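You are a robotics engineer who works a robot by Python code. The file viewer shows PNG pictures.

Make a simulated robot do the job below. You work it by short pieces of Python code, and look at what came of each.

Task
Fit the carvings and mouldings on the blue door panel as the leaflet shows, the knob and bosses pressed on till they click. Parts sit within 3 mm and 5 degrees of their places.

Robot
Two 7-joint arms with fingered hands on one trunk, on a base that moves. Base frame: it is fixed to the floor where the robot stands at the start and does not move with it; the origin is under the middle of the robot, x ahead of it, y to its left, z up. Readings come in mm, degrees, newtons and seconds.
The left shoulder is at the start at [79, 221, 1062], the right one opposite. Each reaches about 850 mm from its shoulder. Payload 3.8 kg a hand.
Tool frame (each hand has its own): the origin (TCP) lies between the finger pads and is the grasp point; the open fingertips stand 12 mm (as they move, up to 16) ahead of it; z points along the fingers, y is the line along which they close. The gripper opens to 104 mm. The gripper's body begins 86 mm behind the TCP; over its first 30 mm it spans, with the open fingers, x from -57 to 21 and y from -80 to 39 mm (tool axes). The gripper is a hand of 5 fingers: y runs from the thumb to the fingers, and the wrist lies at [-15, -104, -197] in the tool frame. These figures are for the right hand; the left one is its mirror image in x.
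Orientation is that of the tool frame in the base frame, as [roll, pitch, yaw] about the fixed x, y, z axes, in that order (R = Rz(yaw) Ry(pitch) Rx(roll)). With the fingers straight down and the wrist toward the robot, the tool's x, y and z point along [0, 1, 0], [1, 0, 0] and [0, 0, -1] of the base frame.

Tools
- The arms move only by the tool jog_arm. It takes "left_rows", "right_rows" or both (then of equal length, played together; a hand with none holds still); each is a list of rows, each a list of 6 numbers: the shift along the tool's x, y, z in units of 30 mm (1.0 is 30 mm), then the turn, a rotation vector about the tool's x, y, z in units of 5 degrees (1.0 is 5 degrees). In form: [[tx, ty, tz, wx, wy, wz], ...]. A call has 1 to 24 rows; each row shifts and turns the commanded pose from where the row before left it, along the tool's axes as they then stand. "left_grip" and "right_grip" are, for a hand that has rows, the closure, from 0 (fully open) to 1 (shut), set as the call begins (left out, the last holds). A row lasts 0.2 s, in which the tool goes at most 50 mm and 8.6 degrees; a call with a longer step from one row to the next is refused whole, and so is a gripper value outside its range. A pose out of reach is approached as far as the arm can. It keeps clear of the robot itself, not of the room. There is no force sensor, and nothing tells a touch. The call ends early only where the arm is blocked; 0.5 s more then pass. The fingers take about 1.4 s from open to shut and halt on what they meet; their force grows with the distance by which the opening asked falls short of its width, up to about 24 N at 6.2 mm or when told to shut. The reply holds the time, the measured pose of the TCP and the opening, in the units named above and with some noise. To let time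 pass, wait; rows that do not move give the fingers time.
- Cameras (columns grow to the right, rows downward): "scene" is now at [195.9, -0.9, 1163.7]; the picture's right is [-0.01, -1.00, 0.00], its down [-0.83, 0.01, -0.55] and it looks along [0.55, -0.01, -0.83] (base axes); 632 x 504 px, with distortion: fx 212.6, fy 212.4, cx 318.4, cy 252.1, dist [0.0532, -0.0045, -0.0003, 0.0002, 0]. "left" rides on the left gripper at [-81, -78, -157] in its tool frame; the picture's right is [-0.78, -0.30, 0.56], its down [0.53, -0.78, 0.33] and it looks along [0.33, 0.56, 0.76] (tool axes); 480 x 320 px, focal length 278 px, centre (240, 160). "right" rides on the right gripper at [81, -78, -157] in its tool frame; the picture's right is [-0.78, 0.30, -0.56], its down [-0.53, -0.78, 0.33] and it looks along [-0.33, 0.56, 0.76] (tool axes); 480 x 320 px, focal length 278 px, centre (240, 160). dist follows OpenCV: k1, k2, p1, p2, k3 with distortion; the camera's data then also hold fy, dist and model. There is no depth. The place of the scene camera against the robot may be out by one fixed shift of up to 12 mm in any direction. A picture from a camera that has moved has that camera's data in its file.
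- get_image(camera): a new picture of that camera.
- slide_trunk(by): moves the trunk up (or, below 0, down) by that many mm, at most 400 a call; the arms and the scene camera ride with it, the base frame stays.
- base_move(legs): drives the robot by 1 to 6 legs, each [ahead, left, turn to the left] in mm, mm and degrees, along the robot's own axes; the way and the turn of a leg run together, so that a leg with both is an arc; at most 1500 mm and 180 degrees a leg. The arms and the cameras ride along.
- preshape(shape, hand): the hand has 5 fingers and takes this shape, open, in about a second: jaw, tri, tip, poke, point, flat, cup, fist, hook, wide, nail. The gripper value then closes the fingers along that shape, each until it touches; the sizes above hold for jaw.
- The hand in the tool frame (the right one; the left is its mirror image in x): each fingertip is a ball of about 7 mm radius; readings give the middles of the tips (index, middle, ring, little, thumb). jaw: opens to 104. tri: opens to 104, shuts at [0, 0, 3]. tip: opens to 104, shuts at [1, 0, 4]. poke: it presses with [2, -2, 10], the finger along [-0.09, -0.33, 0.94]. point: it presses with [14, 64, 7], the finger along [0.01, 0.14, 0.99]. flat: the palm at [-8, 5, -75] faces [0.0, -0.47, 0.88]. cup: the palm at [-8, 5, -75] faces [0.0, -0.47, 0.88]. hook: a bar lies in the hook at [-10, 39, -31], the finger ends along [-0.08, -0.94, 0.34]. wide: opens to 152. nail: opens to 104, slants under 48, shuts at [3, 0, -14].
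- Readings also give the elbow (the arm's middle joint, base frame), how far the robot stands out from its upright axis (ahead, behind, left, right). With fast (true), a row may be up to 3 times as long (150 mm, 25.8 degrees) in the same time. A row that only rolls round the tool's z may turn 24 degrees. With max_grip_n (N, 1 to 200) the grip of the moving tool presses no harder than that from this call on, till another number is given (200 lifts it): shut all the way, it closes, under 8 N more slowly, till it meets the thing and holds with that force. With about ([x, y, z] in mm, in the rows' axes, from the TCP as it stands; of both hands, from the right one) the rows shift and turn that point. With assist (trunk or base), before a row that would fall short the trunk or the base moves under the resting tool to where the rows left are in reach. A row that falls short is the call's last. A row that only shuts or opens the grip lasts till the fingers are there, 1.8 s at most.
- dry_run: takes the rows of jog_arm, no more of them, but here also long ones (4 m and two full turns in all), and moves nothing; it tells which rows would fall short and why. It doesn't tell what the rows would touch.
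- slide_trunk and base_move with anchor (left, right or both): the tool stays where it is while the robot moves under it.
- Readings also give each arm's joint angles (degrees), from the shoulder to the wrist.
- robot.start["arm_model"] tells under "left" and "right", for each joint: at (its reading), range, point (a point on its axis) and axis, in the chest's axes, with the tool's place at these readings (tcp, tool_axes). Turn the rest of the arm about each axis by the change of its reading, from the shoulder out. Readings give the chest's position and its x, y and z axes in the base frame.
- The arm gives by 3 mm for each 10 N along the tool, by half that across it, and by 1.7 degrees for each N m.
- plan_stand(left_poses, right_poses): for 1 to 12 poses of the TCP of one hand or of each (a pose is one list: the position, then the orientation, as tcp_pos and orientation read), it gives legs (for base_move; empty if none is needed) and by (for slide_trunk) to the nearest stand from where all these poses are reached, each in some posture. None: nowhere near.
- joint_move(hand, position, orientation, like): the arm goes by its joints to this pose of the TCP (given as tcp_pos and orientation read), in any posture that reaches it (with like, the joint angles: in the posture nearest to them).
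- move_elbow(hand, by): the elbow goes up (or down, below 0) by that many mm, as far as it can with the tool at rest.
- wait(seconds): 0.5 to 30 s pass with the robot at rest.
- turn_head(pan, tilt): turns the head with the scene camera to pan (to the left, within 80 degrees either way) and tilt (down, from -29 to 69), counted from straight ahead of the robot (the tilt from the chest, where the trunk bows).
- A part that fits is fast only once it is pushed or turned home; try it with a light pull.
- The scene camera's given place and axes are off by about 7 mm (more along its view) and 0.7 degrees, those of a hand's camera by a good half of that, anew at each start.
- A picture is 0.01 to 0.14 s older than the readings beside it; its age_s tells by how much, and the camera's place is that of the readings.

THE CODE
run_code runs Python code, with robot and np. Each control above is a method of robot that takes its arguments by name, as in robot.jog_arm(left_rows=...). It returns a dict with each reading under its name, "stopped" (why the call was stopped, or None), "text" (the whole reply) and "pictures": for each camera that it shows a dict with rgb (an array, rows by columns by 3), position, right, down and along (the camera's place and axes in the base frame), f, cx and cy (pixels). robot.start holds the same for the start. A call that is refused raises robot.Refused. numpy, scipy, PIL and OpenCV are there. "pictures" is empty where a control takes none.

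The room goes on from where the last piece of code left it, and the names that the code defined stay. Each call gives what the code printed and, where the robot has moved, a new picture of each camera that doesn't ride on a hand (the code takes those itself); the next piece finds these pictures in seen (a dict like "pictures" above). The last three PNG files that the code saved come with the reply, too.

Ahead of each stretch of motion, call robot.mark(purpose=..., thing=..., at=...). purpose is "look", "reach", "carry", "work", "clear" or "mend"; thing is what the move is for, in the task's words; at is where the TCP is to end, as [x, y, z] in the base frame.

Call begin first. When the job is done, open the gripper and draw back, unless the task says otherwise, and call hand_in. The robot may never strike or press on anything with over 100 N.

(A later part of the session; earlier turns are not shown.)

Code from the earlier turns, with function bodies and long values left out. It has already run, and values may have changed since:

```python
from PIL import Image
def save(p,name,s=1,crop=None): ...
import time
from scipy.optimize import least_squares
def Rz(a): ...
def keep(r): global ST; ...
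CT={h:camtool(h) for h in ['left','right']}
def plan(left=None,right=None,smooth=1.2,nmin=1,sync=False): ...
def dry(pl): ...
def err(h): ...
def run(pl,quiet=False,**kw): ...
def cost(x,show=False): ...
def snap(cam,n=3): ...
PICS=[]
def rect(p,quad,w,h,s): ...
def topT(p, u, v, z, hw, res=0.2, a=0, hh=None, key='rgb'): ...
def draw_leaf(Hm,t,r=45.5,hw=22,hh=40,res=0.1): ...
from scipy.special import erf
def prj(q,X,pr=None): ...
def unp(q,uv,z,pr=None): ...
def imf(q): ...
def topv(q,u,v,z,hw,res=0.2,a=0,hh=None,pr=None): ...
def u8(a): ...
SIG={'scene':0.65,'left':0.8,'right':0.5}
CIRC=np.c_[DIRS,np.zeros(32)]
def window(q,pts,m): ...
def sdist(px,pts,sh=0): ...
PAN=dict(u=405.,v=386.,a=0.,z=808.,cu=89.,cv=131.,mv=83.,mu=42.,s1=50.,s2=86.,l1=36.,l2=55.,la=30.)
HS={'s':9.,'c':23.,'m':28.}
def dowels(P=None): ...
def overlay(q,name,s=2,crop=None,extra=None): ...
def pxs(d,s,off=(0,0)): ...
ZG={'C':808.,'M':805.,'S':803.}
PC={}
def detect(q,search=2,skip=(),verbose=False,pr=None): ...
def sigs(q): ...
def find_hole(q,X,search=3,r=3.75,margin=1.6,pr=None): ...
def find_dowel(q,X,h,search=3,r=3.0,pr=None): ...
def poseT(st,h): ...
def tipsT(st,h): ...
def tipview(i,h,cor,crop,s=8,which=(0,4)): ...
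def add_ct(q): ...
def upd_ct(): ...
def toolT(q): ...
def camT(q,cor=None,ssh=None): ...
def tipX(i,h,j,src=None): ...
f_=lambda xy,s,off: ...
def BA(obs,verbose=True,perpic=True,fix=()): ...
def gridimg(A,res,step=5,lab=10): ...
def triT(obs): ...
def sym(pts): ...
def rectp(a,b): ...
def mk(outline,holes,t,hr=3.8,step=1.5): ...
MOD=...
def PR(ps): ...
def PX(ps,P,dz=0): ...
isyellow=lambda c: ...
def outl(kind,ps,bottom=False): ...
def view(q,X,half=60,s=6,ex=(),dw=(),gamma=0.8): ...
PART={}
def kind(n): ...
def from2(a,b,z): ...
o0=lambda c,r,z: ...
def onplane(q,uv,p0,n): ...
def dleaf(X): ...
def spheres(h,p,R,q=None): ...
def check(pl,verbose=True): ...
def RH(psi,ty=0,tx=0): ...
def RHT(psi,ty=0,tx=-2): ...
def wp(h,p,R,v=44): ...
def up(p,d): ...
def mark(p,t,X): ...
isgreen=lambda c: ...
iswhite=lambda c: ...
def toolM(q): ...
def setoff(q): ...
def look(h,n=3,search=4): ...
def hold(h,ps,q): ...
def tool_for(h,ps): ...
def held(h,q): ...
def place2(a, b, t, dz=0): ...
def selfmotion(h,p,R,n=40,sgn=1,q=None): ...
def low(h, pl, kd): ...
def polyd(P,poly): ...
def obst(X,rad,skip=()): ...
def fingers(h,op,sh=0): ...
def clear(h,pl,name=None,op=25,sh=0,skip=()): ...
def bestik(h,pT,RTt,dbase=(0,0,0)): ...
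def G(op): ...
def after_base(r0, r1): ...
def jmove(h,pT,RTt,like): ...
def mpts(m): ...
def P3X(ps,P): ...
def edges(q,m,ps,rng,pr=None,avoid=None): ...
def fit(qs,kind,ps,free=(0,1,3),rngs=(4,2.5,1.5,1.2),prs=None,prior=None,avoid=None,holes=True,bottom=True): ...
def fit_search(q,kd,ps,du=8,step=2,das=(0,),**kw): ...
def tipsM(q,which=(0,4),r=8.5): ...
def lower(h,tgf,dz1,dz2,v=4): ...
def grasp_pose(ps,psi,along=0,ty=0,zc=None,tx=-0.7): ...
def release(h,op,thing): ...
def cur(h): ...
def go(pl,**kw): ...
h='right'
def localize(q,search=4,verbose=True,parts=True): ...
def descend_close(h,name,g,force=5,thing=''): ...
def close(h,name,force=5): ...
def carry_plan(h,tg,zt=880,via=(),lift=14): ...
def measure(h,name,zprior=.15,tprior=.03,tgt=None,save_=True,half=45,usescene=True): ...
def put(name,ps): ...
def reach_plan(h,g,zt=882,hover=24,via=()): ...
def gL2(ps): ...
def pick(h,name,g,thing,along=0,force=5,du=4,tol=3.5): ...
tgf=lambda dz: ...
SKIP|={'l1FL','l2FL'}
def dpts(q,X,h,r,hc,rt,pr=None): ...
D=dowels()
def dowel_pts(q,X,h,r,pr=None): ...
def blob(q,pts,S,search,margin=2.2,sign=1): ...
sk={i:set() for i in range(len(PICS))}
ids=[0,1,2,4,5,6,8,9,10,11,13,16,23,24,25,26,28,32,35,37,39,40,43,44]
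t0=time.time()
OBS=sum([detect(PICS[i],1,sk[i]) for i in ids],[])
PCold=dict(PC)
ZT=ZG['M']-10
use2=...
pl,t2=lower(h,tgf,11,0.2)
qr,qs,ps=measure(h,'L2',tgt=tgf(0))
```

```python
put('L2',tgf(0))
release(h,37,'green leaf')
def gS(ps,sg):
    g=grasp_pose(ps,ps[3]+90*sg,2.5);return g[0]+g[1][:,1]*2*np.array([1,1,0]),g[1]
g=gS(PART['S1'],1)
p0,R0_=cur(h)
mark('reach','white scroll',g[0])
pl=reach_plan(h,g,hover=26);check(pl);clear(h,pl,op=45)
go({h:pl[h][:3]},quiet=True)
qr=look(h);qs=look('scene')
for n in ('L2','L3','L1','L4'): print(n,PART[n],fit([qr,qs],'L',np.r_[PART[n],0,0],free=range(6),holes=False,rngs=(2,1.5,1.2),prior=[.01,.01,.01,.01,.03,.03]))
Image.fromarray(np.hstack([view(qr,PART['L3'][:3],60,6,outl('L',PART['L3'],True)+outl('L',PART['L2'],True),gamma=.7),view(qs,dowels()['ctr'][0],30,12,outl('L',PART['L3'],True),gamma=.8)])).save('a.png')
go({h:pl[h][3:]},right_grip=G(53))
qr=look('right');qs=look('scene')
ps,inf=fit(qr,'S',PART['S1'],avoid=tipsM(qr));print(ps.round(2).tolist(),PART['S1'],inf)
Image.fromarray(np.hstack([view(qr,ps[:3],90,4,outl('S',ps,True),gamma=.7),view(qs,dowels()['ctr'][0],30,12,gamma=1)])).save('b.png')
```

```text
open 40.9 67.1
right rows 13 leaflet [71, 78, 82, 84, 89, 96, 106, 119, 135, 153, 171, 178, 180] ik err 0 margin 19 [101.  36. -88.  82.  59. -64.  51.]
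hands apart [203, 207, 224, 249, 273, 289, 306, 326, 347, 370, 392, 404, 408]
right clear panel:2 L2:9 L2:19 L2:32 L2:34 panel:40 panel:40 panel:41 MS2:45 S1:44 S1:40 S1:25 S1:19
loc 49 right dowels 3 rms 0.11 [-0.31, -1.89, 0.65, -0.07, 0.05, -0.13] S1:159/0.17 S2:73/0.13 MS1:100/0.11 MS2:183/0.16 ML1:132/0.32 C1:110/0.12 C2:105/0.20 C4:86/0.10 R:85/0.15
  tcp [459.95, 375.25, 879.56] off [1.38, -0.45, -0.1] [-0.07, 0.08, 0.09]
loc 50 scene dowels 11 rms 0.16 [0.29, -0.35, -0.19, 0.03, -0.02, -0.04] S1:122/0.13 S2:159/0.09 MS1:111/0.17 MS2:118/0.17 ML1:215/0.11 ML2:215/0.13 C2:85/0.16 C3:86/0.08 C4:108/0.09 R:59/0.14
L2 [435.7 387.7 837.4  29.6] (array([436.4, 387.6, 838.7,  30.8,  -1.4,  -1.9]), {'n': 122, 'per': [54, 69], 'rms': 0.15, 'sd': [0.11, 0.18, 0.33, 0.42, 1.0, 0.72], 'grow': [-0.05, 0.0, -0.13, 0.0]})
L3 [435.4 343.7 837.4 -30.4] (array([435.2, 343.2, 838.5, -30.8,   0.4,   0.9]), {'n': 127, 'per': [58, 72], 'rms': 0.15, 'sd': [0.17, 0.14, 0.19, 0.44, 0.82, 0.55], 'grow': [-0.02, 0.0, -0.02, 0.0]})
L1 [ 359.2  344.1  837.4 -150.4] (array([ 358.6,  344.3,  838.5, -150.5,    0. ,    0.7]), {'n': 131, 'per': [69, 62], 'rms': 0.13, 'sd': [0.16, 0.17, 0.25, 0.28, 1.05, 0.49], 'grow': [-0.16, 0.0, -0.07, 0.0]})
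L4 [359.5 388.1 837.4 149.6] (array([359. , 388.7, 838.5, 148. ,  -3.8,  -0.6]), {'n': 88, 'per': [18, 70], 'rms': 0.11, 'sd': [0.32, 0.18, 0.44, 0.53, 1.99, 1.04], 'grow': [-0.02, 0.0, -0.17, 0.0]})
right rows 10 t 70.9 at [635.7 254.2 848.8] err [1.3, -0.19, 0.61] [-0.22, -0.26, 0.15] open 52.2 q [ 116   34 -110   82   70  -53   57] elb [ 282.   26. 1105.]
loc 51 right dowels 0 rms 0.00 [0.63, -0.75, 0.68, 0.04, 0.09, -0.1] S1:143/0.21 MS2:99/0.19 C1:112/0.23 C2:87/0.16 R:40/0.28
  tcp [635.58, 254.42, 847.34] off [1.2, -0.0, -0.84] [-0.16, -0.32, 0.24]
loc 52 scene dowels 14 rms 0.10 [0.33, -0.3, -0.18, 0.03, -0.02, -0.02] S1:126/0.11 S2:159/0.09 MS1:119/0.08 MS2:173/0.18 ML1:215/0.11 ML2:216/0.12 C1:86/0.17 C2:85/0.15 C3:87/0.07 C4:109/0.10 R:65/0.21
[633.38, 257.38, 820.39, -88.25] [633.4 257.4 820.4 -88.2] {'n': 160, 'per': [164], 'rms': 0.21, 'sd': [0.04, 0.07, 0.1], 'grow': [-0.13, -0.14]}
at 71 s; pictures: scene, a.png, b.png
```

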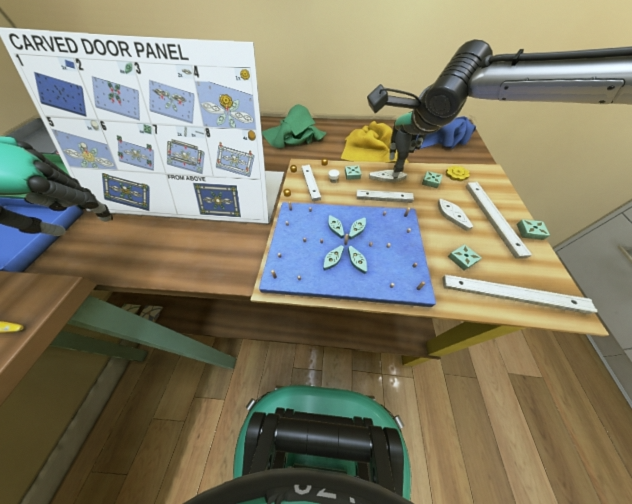

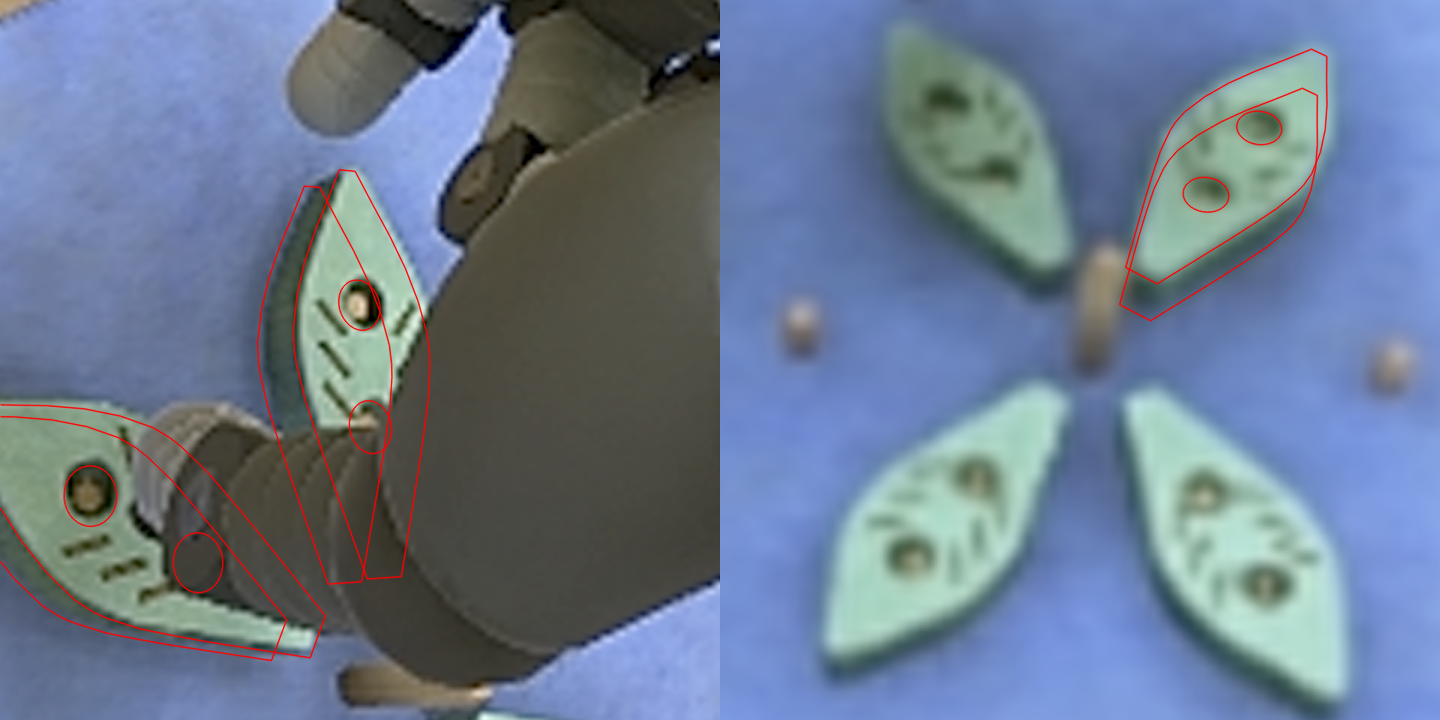

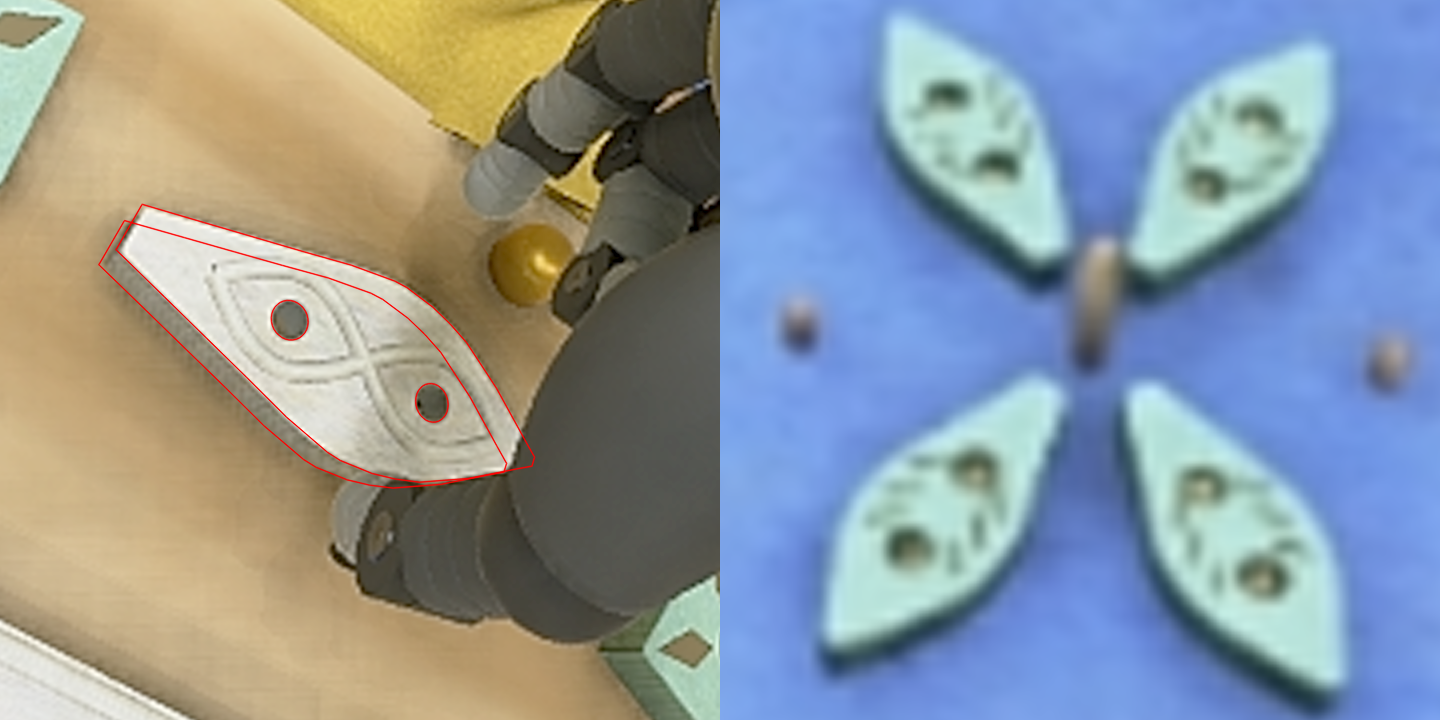

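```python
ZP=ZT+18
def place2(a,b,t,dz=0):
    D=dowels();return from2(D[a][0],D[b][0],ZP+t+dz)
for n,k in dict(L1='NR',L4='NL',L3='FR',L2='FL').items(): PART[n]=place2('l2'+k,'l1'+k,10)
g=gS(ps,1)
qr,ps=pick(h,'S1',g,'white scroll',2.5,force=6)
tgf=lambda dz:place2('s2R','s1R',10,dz)
pl,pT=carry_plan(h,tgf(12),878)
check(pl);clear(h,pl,'S1',op=36,sh=-3);r=dry(pl)
```

```text
right clear S1:14 S1:8 S1:5 S1:5
right rows 4 t 72.1 at [635.  255.  823.2] err [0.75, 0.09, -0.64] [-0.16, -0.02, -0.11] open 52.2 q [ 113   33 -110   81   68  -52   58] elb [ 286.   32. 1095.]
loc 53 right dowels 0 rms 0.00 [-0.4, -1.49, 1.25, 0.04, -0.02, -0.01] S1:103/0.18 MS2:94/0.18 C1:112/0.27 C2:102/0.13
  tcp [635.48, 255.03, 823.17] off [1.27, 0.09, -0.66] [-0.18, -0.0, -0.03]
[633.36, 257.4, 820.39, -88.24] {'n': 121, 'per': [123], 'rms': 0.2, 'sd': [0.05, 0.1, 0.12], 'grow': [-0.11, -0.13]} in tool [-0.1 -2.1  2.8]
closed 35.8 [[-0.3, 25.0, 3.7], [-0.5, -23.9, 2.6]] 73.4
loc 54 right dowels 0 rms 0.00 [0.42, -2.22, -0.62, 0.07, 0.0, -0.01] MS2:96/0.18 C1:112/0.17 C2:106/0.14
  tcp [634.67, 255.12, 822.89] off [0.46, 0.18, -0.95] [-0.17, -0.07, -0.04]
[635.51, 257.05, 820.39, -86.86] {'n': 102, 'per': [110], 'rms': 0.19, 'sd': [0.08, 0.1, 0.17], 'grow': [-0.17, -0.14]}
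right rows 12 leaflet [178, 179, 179, 181, 184, 193, 207, 225, 240, 239, 238, 237] ik err 0 margin 8 [109.  50. -97. 136.  52. -85.  91.]
hands apart [406, 406, 404, 396, 374, 354, 337, 323, 311, 308, 308, 308]
right clear B4:17 B4:17 B4:19 C1:32 MS2:45 mlFR:36 cFR:16 cFR:15 ctr:18 ctr:11 s1R:7 s1R:4
every row is in reach
right fingertips at the last pose, as now bent (base frame): [[498.0, 134.0, 850.0], [468.0, 136.0, 902.0], [459.0, 123.0, 911.0], [453.0, 113.0, 917.0], [453.0, 152.0, 850.0]]
at 73 s; pictures: scene, a.png
```

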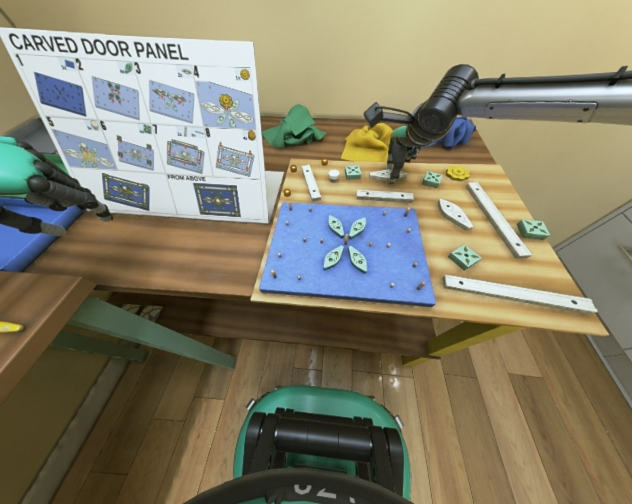

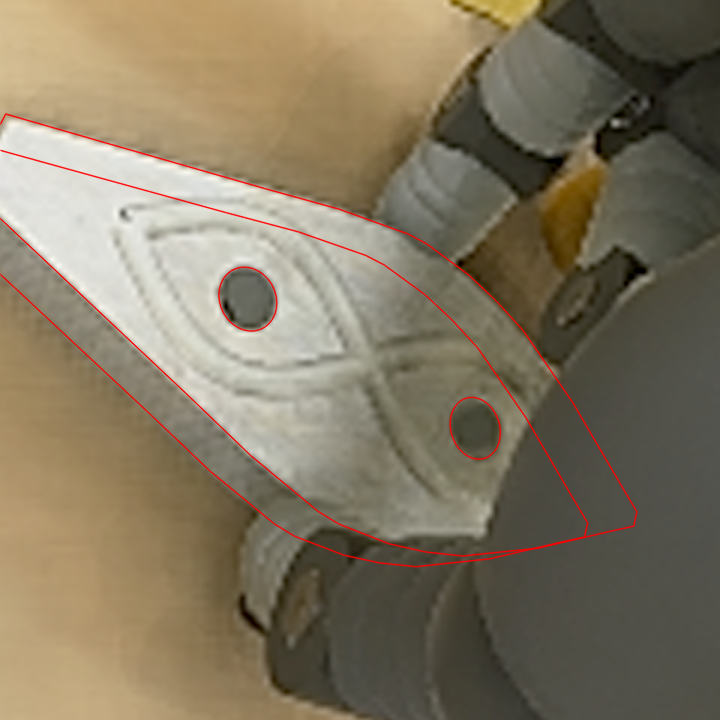

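```python
mark('carry','white scroll',pT);run(pl)
SKIP|={'s1R','s2R'}
qr,qs,ps=measure(h,'S1',tgt=tgf(0),half=60);save(qr,'r.png',2)
```

```text
right rows 12 t 76.1 at [394.8 298.1 852.8] err [-0.81, -0.76, -1.04] [-0.06, 0.07, 0.2] open 34.0 q [ 124   47 -112  136   56  -77   97] elb [ 234.  -29. 1128.]
loc 55 right dowels 4 rms 0.07 [0.69, -1.2, -0.02, 0.0, 0.03, -0.14] MS2:124/0.13 C1:82/0.19 C2:62/0.22 C3:79/0.21 R:45/0.29
  tcp [395.53, 298.59, 852.88] off [-0.08, -0.25, -0.96] [-0.1, 0.11, 0.2]
loc 56 scene dowels 9 rms 0.09 [0.48, -0.68, -0.16, -0.02, -0.03, -0.02] MS1:119/0.10 MS2:22/0.17 ML1:79/0.10 ML2:216/0.10 C1:84/0.15 C3:86/0.12 C4:109/0.11
tips [[-0.4, 24.6, 4.3], [-0.5, -23.9, 2.6]] 34.0
pred [396.48, 300.47, 850.38, -90.12, -0.18, 0.08]
meas [395.97, 300.77, 850.63, -89.36, 1.26, 1.43] {'n': 195, 'per': [106, 93], 'rms': 0.18, 'sd': [0.29, 0.19, 0.57, 0.49, 0.6, 0.93], 'grow': [-0.28, -0.07, -0.1, -0.01]}
targ [397.03, 300.9, 838.39, -90.36]
Traceback (most recent call last):
  File "code51", line 4, in <module>
    qr,qs,ps=measure(h,'S1',tgt=tgf(0),half=60);save(qr,'r.png',2)
             ~~~~~~~^^^^^^^^^^^^^^^^^^^^^^^^^^^
  File "code41", line 11, in measure
    if save_: Image.fromarray(np.hstack([view(q,ps[:3],half,360//half,outl(kd,ps,True),gamma=.6),view(s,ps[:3],half*8//15,360//(half*8//15),outl(kd,ps,True),gamma=.7)][:2])).save('b.png')
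                              ~~~~~~~~~^^^^^^^^^^^^^^^^^^^^^^^^^^^^^^^^^^^^^^^^^^^^^^^^^^^^^^^^^^^^^^^^^^^^^^^^^^^^^^^^^^^^^^^^^^^^^^^^^^^^^^^^^^^^^^^^^^^^^^^^^^^^^^^^^^^^^
ValueError: all the input array dimensions except for the concatenation axis must match exactly, but along dimension 0, the array at index 0 has size 720 and the array at index 1 has size 704
at 76 s; pictures: scene
```

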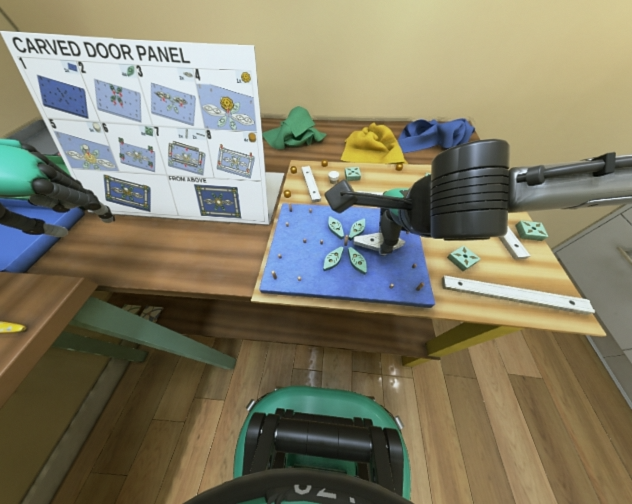

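```python
def side(*ims):
    H_=max(i.shape[0] for i in ims);return Image.fromarray(np.hstack([np.pad(i,((0,H_-i.shape[0]),(0,0),(0,0))) for i in ims]))
def measure(h,name,zprior=.3,tprior=.05,tgt=None,half=45,usescene=True,fn='b.png'):
    q=look(h);s=look('scene');pr=held(h,q);kd=kind(name);av=tipsM(q)
    ps,inf=fit([q,s] if usescene else [q],kd,pr,free=range(6),rngs=(4,3,2,1.5,1.2),prior=[.01,.01,zprior,.01,tprior,tprior],avoid=av)
    print('tips',np.array(ST[h+'_fingertips'])[[0,4]].tolist(),ST[h+'_opening']);print('pred',pr.round(2).tolist());print('meas',ps.round(2).tolist(),inf)
    if tgt is not None: print('targ',np.round(tgt,2).tolist())
    side(view(q,ps[:3],half,360//half,outl(kd,ps,True),gamma=.6),view(s,ps[:3],half*8//15,360//(half*8//15),outl(kd,ps,True),gamma=.7)).save(fn)
    return q,s,ps
qr,qs,ps=measure(h,'S1',tgt=tgf(0),half=60,fn='a.png')
assert np.abs(ps[4:]).max()<3 and np.abs(ps[:2]-tgf(0)[:2]).max()<3
hold(h,np.r_[ps[:4],0,0],qr)
pl,t2=lower(h,tgf,10,0.2)
mark('carry','white scroll',t2[0]);run(pl)
qr,qs,ps=measure(h,'S1',tgt=tgf(0),half=60)
```

```text
loc 57 right dowels 4 rms 0.07 [0.69, -1.2, -0.02, -0.0, 0.03, -0.14] MS2:124/0.13 C1:81/0.17 C2:61/0.22 C3:79/0.20 R:46/0.29
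  tcp [395.53, 298.59, 852.88] off [-0.08, -0.25, -0.96] [-0.1, 0.11, 0.2]
loc 58 scene dowels 9 rms 0.09 [0.49, -0.69, -0.16, -0.02, -0.03, -0.02] MS1:119/0.10 MS2:22/0.19 ML1:78/0.09 ML2:216/0.11 C1:87/0.17 C3:85/0.11 C4:110/0.12
tips [[-0.4, 24.6, 4.3], [-0.5, -23.9, 2.6]] 34.0
pred [396.48, 300.47, 850.38, -90.12, -0.18, 0.08]
meas [395.99, 300.76, 850.59, -89.28, 1.29, 1.59] {'n': 199, 'per': [108, 94], 'rms': 0.18, 'sd': [0.25, 0.18, 0.46, 0.37, 0.58, 0.64], 'grow': [-0.28, -0.09, -0.1, -0.02]}
targ [397.03, 300.9, 838.39, -90.36]
right rows 5 t 77.5 at [397.5 299.2 840.4] err [0.87, 0.2, -1.44] [-0.06, 0.07, 0.38] open 34.1 q [ 122   46 -113  135   54  -77   98] elb [ 237.  -28. 1123.]
loc 59 right dowels 3 rms 0.11 [-0.65, -1.09, 1.36, -0.03, 0.0, -0.07] MS2:138/0.17 C1:50/0.20 C2:93/0.23 C3:44/0.27 R:84/0.23
  tcp [397.02, 298.84, 840.97] off [0.4, -0.15, -0.87] [-0.13, 0.12, 0.35]
loc 60 scene dowels 9 rms 0.08 [0.47, -0.74, -0.23, -0.02, -0.03, -0.03] MS1:119/0.10 MS2:102/0.20 ML1:98/0.08 ML2:216/0.13 C1:87/0.15 C3:85/0.13 C4:110/0.11
tips [[-0.4, 24.6, 4.3], [-0.5, -23.9, 2.6]] 34.1
pred [397.51, 301.0, 838.68, -90.22, -0.02, -0.03]
meas [397.37, 300.96, 838.61, -89.61, 1.14, 3.66] {'n': 193, 'per': [100, 93], 'rms': 0.19, 'sd': [0.25, 0.19, 0.45, 0.36, 0.65, 0.7], 'grow': [-0.3, -0.1, -0.06, 0.01]}
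targ [397.03, 300.9, 838.39, -90.36]
at 78 s; pictures: scene, a.png, b.png
```

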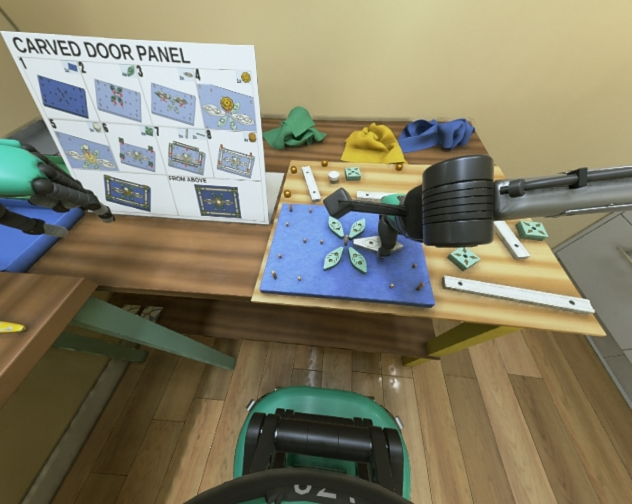

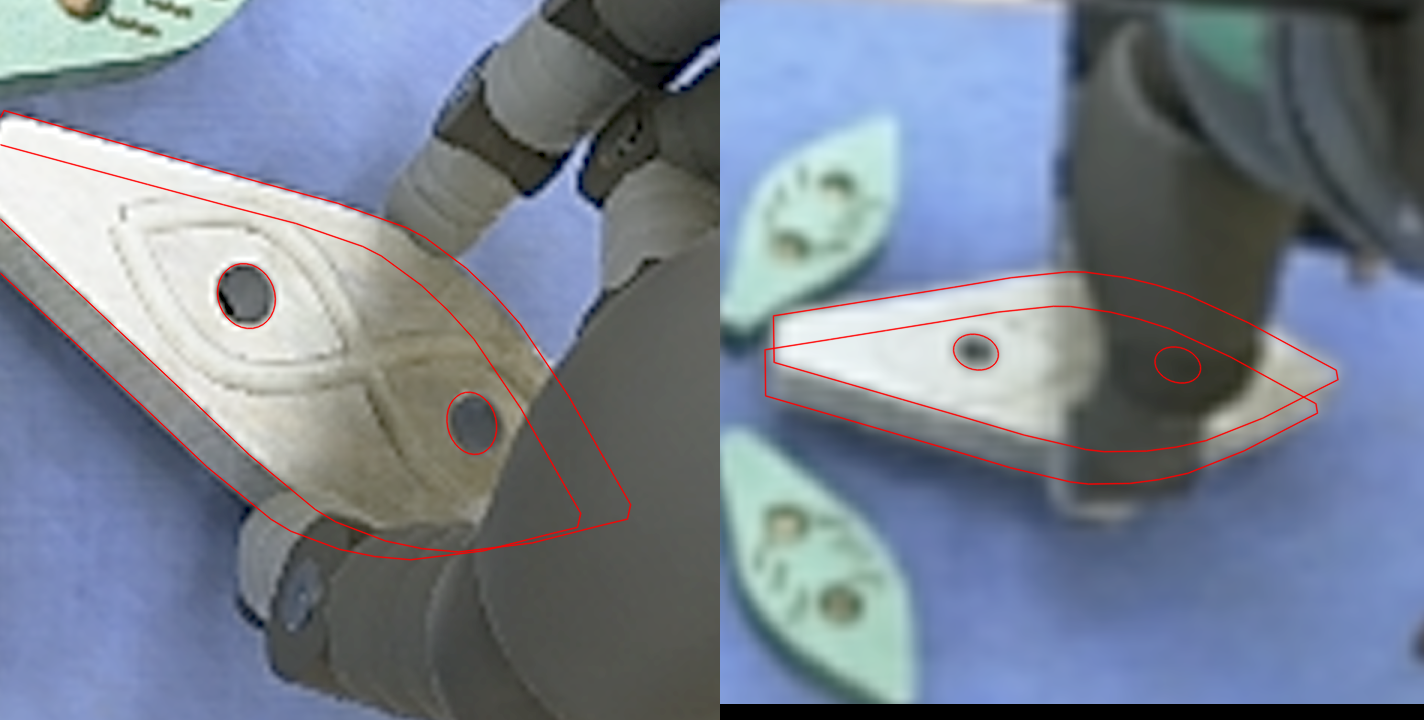

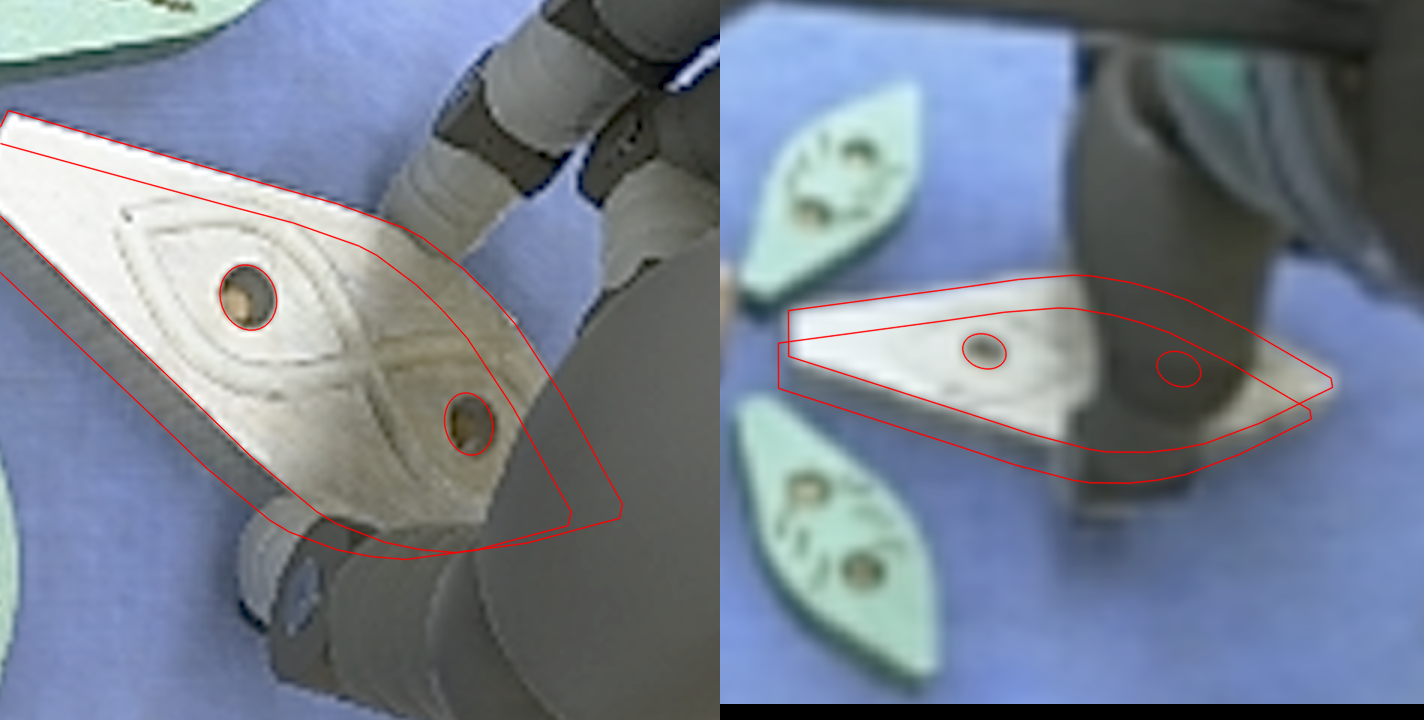

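```python
put('S1',tgf(0))
release(h,50,'white scroll')
g=gS(PART['S2'],-1)
mark('reach','white scroll',g[0])
pl=reach_plan(h,g,hover=26);check(pl);clear(h,pl,op=52)
go(pl,right_grip=G(53))
qr=look('right');qs=look('scene')
print(fit(qs,'S',PART['S1'],holes=False))
ps,inf=fit(qr,'S',PART['S2'],avoid=tipsM(qr));print(ps.round(2).tolist(),PART['S2'],inf)
side(view(qr,ps[:3],90,4,outl('S',ps,True),gamma=.7),view(qs,PART['S1'][:3],30,12,outl('S',PART['S1']),gamma=1)).save('b.png')
```

```text
open 49.9 79.0
right rows 13 leaflet [237, 241, 250, 241, 232, 227, 225, 227, 233, 245, 259, 269, 272] ik err 0 margin 9 [ 120.   46. -113.  104.   66.  -95.  120.]
hands apart [306, 309, 321, 331, 345, 360, 377, 398, 421, 436, 449, 460, 463]
right clear panel:4 S1:8 S1:20 S1:32 cFR:23 cFR:22 cFR:29 msFR:31 msFR:36 cFR:39 S2:39 S2:25 S2:20
right rows 13 t 82.2 at [513.7 131.3 848.2] err [1.29, -1.23, -1.66] [0.1, 0.13, 0.29] open 52.4 q [ 121   46 -114  104   66  -94  120] elb [ 243.  -21. 1119.]
loc 61 right dowels 0 rms 0.00 [0.24, -0.83, -0.64, 0.03, 0.02, 0.0] S2:115/0.22 ML1:89/0.08 C2:112/0.17 R:83/0.32
  tcp [513.16, 132.83, 848.88] off [0.78, 0.34, -0.98] [0.18, 0.11, 0.4]
loc 62 scene dowels 12 rms 0.09 [0.31, -0.42, -0.1, 0.02, -0.02, -0.03] S2:123/0.11 MS1:119/0.08 MS2:173/0.18 ML1:154/0.10 ML2:216/0.11 C1:85/0.16 C2:86/0.19 C3:86/0.08 C4:110/0.12 R:28/0.20
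(array([397.7, 300.8, 838.4, -90.9]), {'n': 121, 'per': [121], 'rms': 0.1, 'sd': [0.11, 0.28, 0.27], 'grow': [-0.03, 0.0]})
[509.87, 132.99, 820.39, 28.17] [509.7 132.9 820.4  28. ] {'n': 122, 'per': [125], 'rms': 0.2, 'sd': [0.07, 0.04, 0.13], 'grow': [-0.2, -0.04]}
at 82 s; pictures: scene, b.png
```

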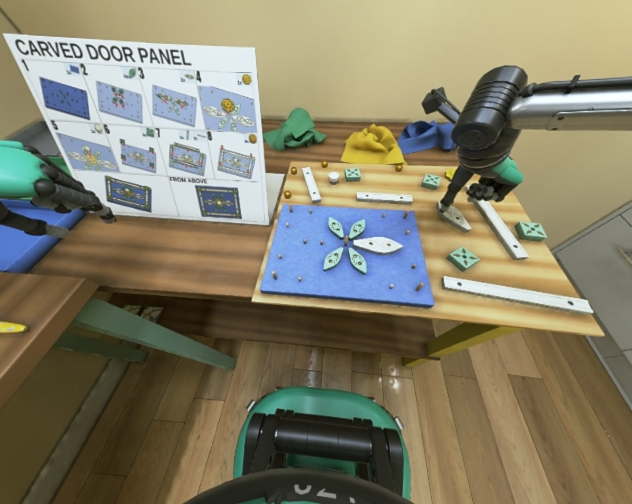

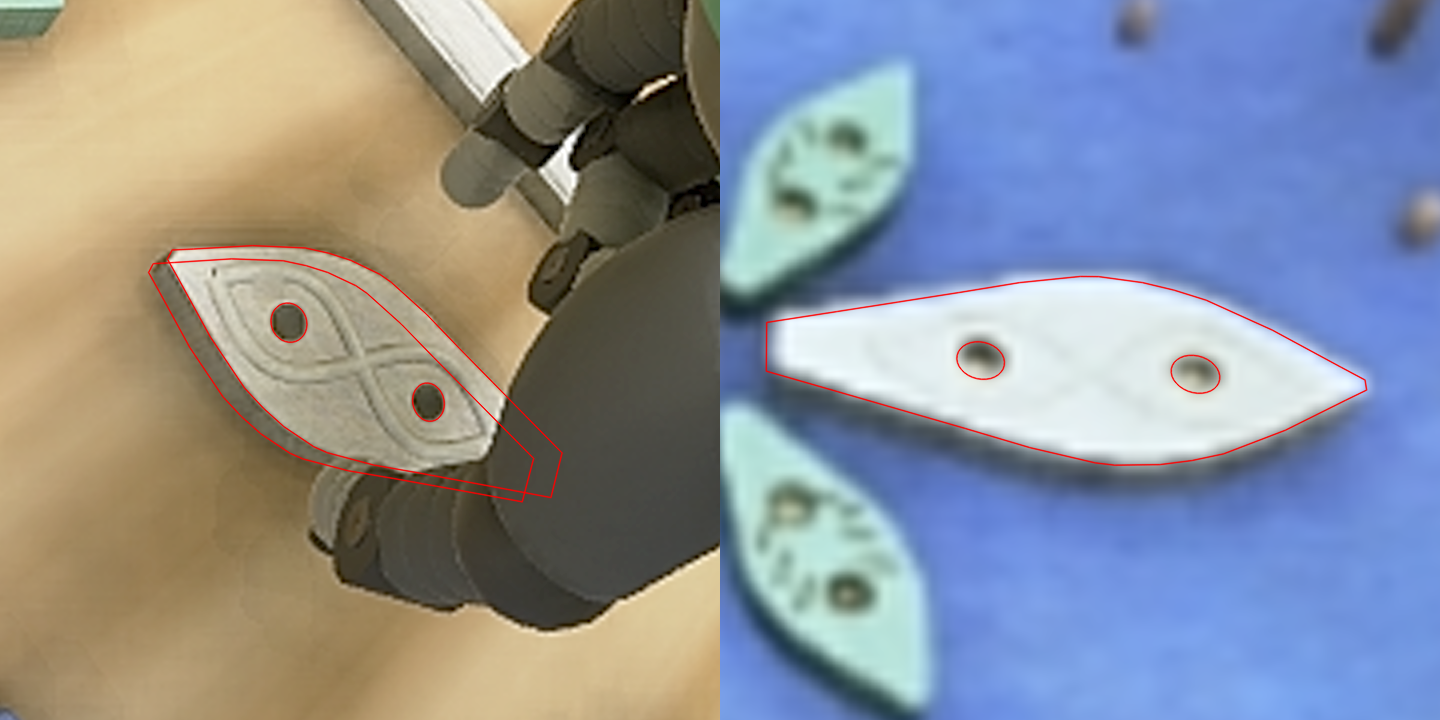

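```python
def gS(ps,sg):
    return grasp_pose(ps,ps[3]+90*sg,1.5)
g=gS(ps,-1)
qr,ps=pick(h,'S2',g,'white scroll',1.5,force=6)
assert 28<ST['right_opening']<40
tgf=lambda dz:place2('s2L','s1L',10,dz)
pl,pT=carry_plan(h,tgf(12),884)
check(pl);clear(h,pl,'S2',op=36,sh=-1)
mark('carry','white scroll',pT);go(pl)
SKIP|={'s1L','s2L'}
qr,qs,ps=measure(h,'S2',tgt=tgf(0),half=60);save(qr,'r.png',2)
```

```text
right clear S2:16 S2:10 S2:7 S2:7
right rows 4 t 83.3 at [510.8 134.1 821.8] err [0.39, 0.75, -2.17] [-0.08, -0.03, 0.03] open 52.4 q [ 118   45 -115  104   63  -93  122] elb [ 247.  -20. 1108.]
loc 63 right dowels 0 rms 0.00 [-0.9, -0.07, -0.02, 0.0, -0.02, -0.03] S2:72/0.21 ML1:79/0.12 C2:112/0.20 R:86/0.26
  tcp [511.42, 134.16, 822.05] off [1.02, 0.77, -1.92] [-0.08, 0.05, 0.21]
[510.09, 133.06, 820.39, 28.36] {'n': 71, 'per': [71], 'rms': 0.21, 'sd': [0.11, 0.08, 0.2], 'grow': [-0.37, -0.13]} in tool [-0.2  0.3  1.7]
closed 33.8 [[0.5, 22.9, 4.8], [0.6, -25.1, 2.8]] 84.6
loc 64 right dowels 0 rms 0.00 [-0.87, -0.01, -0.22, -0.01, -0.03, 0.01] ML1:81/0.10 C2:112/0.21 R:83/0.22
  tcp [511.29, 134.2, 822.33] off [0.89, 0.8, -1.65] [-0.04, 0.03, 0.16]
[509.75, 133.91, 820.39, 28.83] {'n': 64, 'per': [65], 'rms': 0.2, 'sd': [0.1, 0.1, 0.24], 'grow': [-0.29, -0.11]}
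right rows 15 leaflet [270, 269, 264, 250, 221, 198, 182, 174, 174, 182, 149, 123, 116, 112, 110] ik err 0 margin 18 [ 118.   19. -104.  119.   60.  -84.  106.]
hands apart [458, 458, 455, 442, 414, 379, 339, 302, 267, 234, 204, 181, 177, 176, 176]
right clear ML1:34 ML1:37 ML1:46 panel:53 cFR:33 cFR:22 cFR:22 cFR:25 ctr:30 ctr:16 ctr:15 ctr:13 ctr:8 s1L:8 s1L:4
right rows 15 t 88.2 at [397.5 430.8 852.2] err [0.07, -0.8, -1.77] [-0.11, -0.03, 0.03] open 34.5 q [ 120   18 -106  119   61  -82  107] elb [ 302.  102. 1138.]
loc 65 right dowels 4 rms 0.05 [-0.28, -0.9, 0.57, 0.1, -0.07, 0.14] MS1:184/0.08 C1:100/0.21 R:29/0.53
  tcp [398.71, 431.88, 852.21] off [1.24, 0.3, -1.77] [0.08, -0.05, 0.07]
loc 66 scene dowels 8 rms 0.09 [0.33, -0.71, 0.11, -0.01, -0.01, -0.04] MS1:34/0.92 MS2:153/0.24 ML1:216/0.10 ML2:216/0.15 C2:73/0.19 C3:85/0.11 C4:110/0.11 R:59/0.20
tips [[0.5, 22.9, 4.8], [0.6, -25.1, 2.8]] 34.5
pred [398.21, 430.4, 850.26, 89.55, -0.07, -0.12]
meas [398.24, 430.16, 850.86, 87.93, 1.43, 1.09] {'n': 141, 'per': [80, 64], 'rms': 0.19, 'sd': [0.37, 0.24, 0.67, 0.51, 0.56, 0.79], 'grow': [-0.03, -0.35, -0.05, 0.06]}
targ [397.86, 430.9, 838.39, 89.64]
at 88 s; pictures: scene, a.png, b.png, r.png
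```

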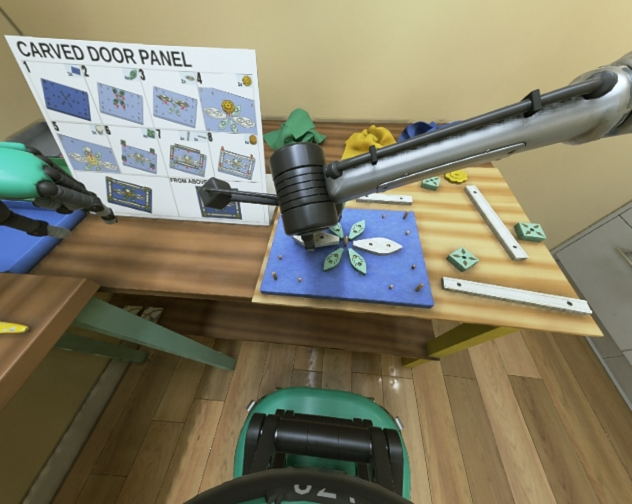

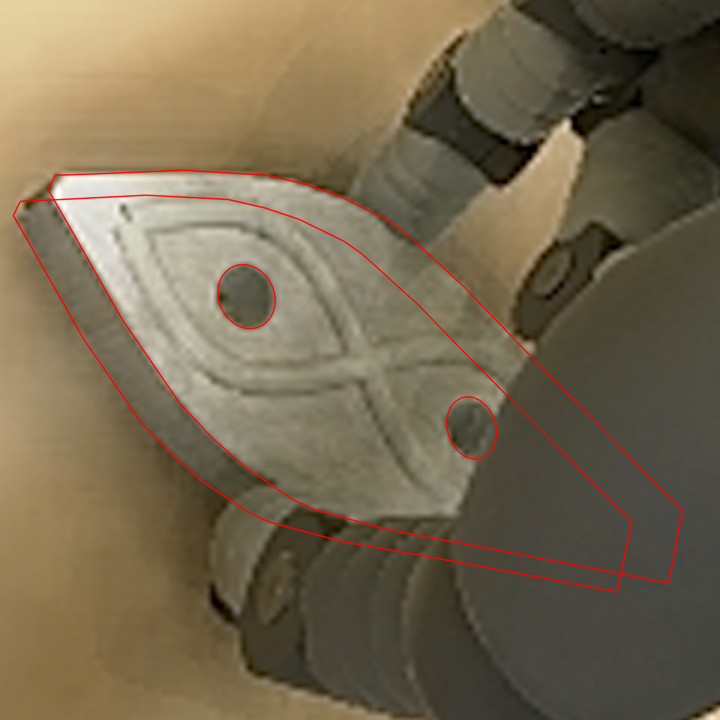

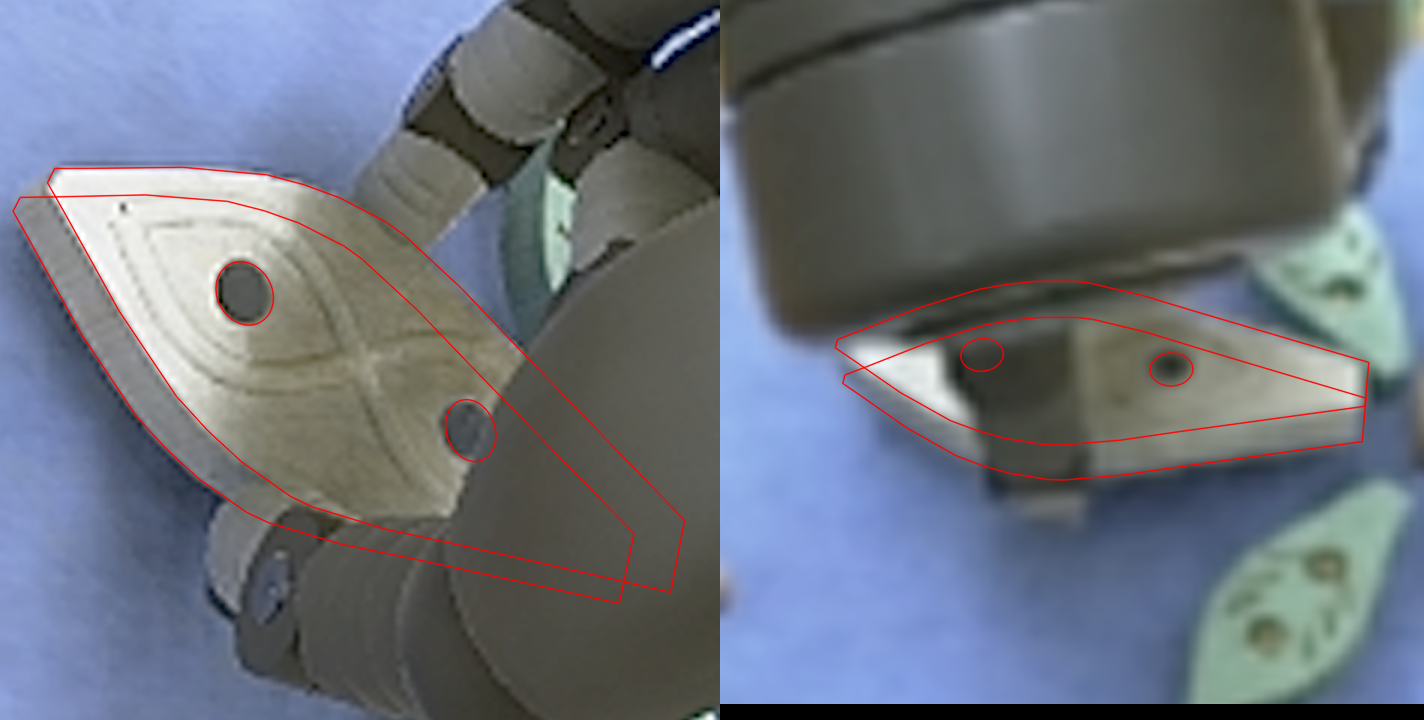

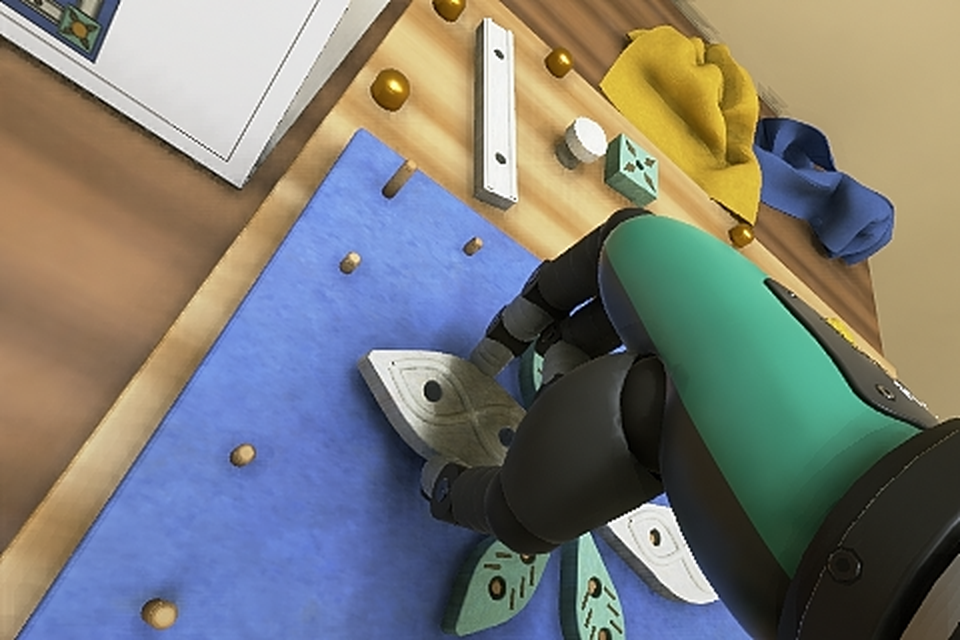

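```python
hold(h,np.r_[ps[:4],0,0],qr)
pl,t2=lower(h,tgf,10,0.2)
mark('carry','white scroll',t2[0]);run(pl)
qr,qs,ps=measure(h,'S2',tgt=tgf(0),half=60)
# the rosette, from the close pictures so far
R_=PART['R']
side(*[gridimg(topv(PICS[i],R_[0],R_[1],R_[2],34,0.11,R_[3]),0.11) for i in (61,33)]).save('a.png')
for i in (61,33): print(Rz(-R_[3])@(camT(PICS[i])[0]-R_[:3]))
side(view(PICS[61],R_[:3],45,8,outl('R',R_,True)),view(PICS[49],R_[:3],30,12,outl('R',R_,True))).save('c.png')
```

```text
right rows 5 t 89.7 at [396.8 432.  840.6] err [-0.26, -0.34, -1.11] [-0.01, -0.04, 0.03] open 34.5 q [ 119   18 -107  119   59  -81  106] elb [ 301.  102. 1131.]
loc 67 right dowels 4 rms 0.03 [0.46, -2.1, 0.3, 0.07, -0.02, 0.01] MS1:182/0.19 C1:98/0.18 R:38/0.56
  tcp [397.91, 432.3, 840.44] off [0.88, -0.02, -1.27] [-0.03, -0.01, 0.08]
loc 68 scene dowels 8 rms 0.08 [0.46, -0.41, -0.18, 0.05, -0.04, -0.0] MS1:23/0.59 MS2:83/0.29 ML1:216/0.11 ML2:216/0.15 C3:87/0.11 C4:110/0.13 R:18/0.16
tips [[0.5, 22.9, 4.8], [0.6, -25.1, 2.8]] 34.5
pred [397.49, 430.57, 839.09, 89.65, 0.03, 0.11]
meas [397.52, 431.0, 839.39, 90.69, 1.08, -0.61] {'n': 130, 'per': [77, 55], 'rms': 0.16, 'sd': [0.41, 0.3, 0.69, 0.55, 0.7, 0.82], 'grow': [-0.24, -0.23, -0.1, 0.25]}
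targ [397.86, 430.9, 838.39, 89.64]
[-83.2 172.4 193.6]
[-33.   30.1 167.6]
at 90 s; pictures: scene, b.png, a.png, c.png
```

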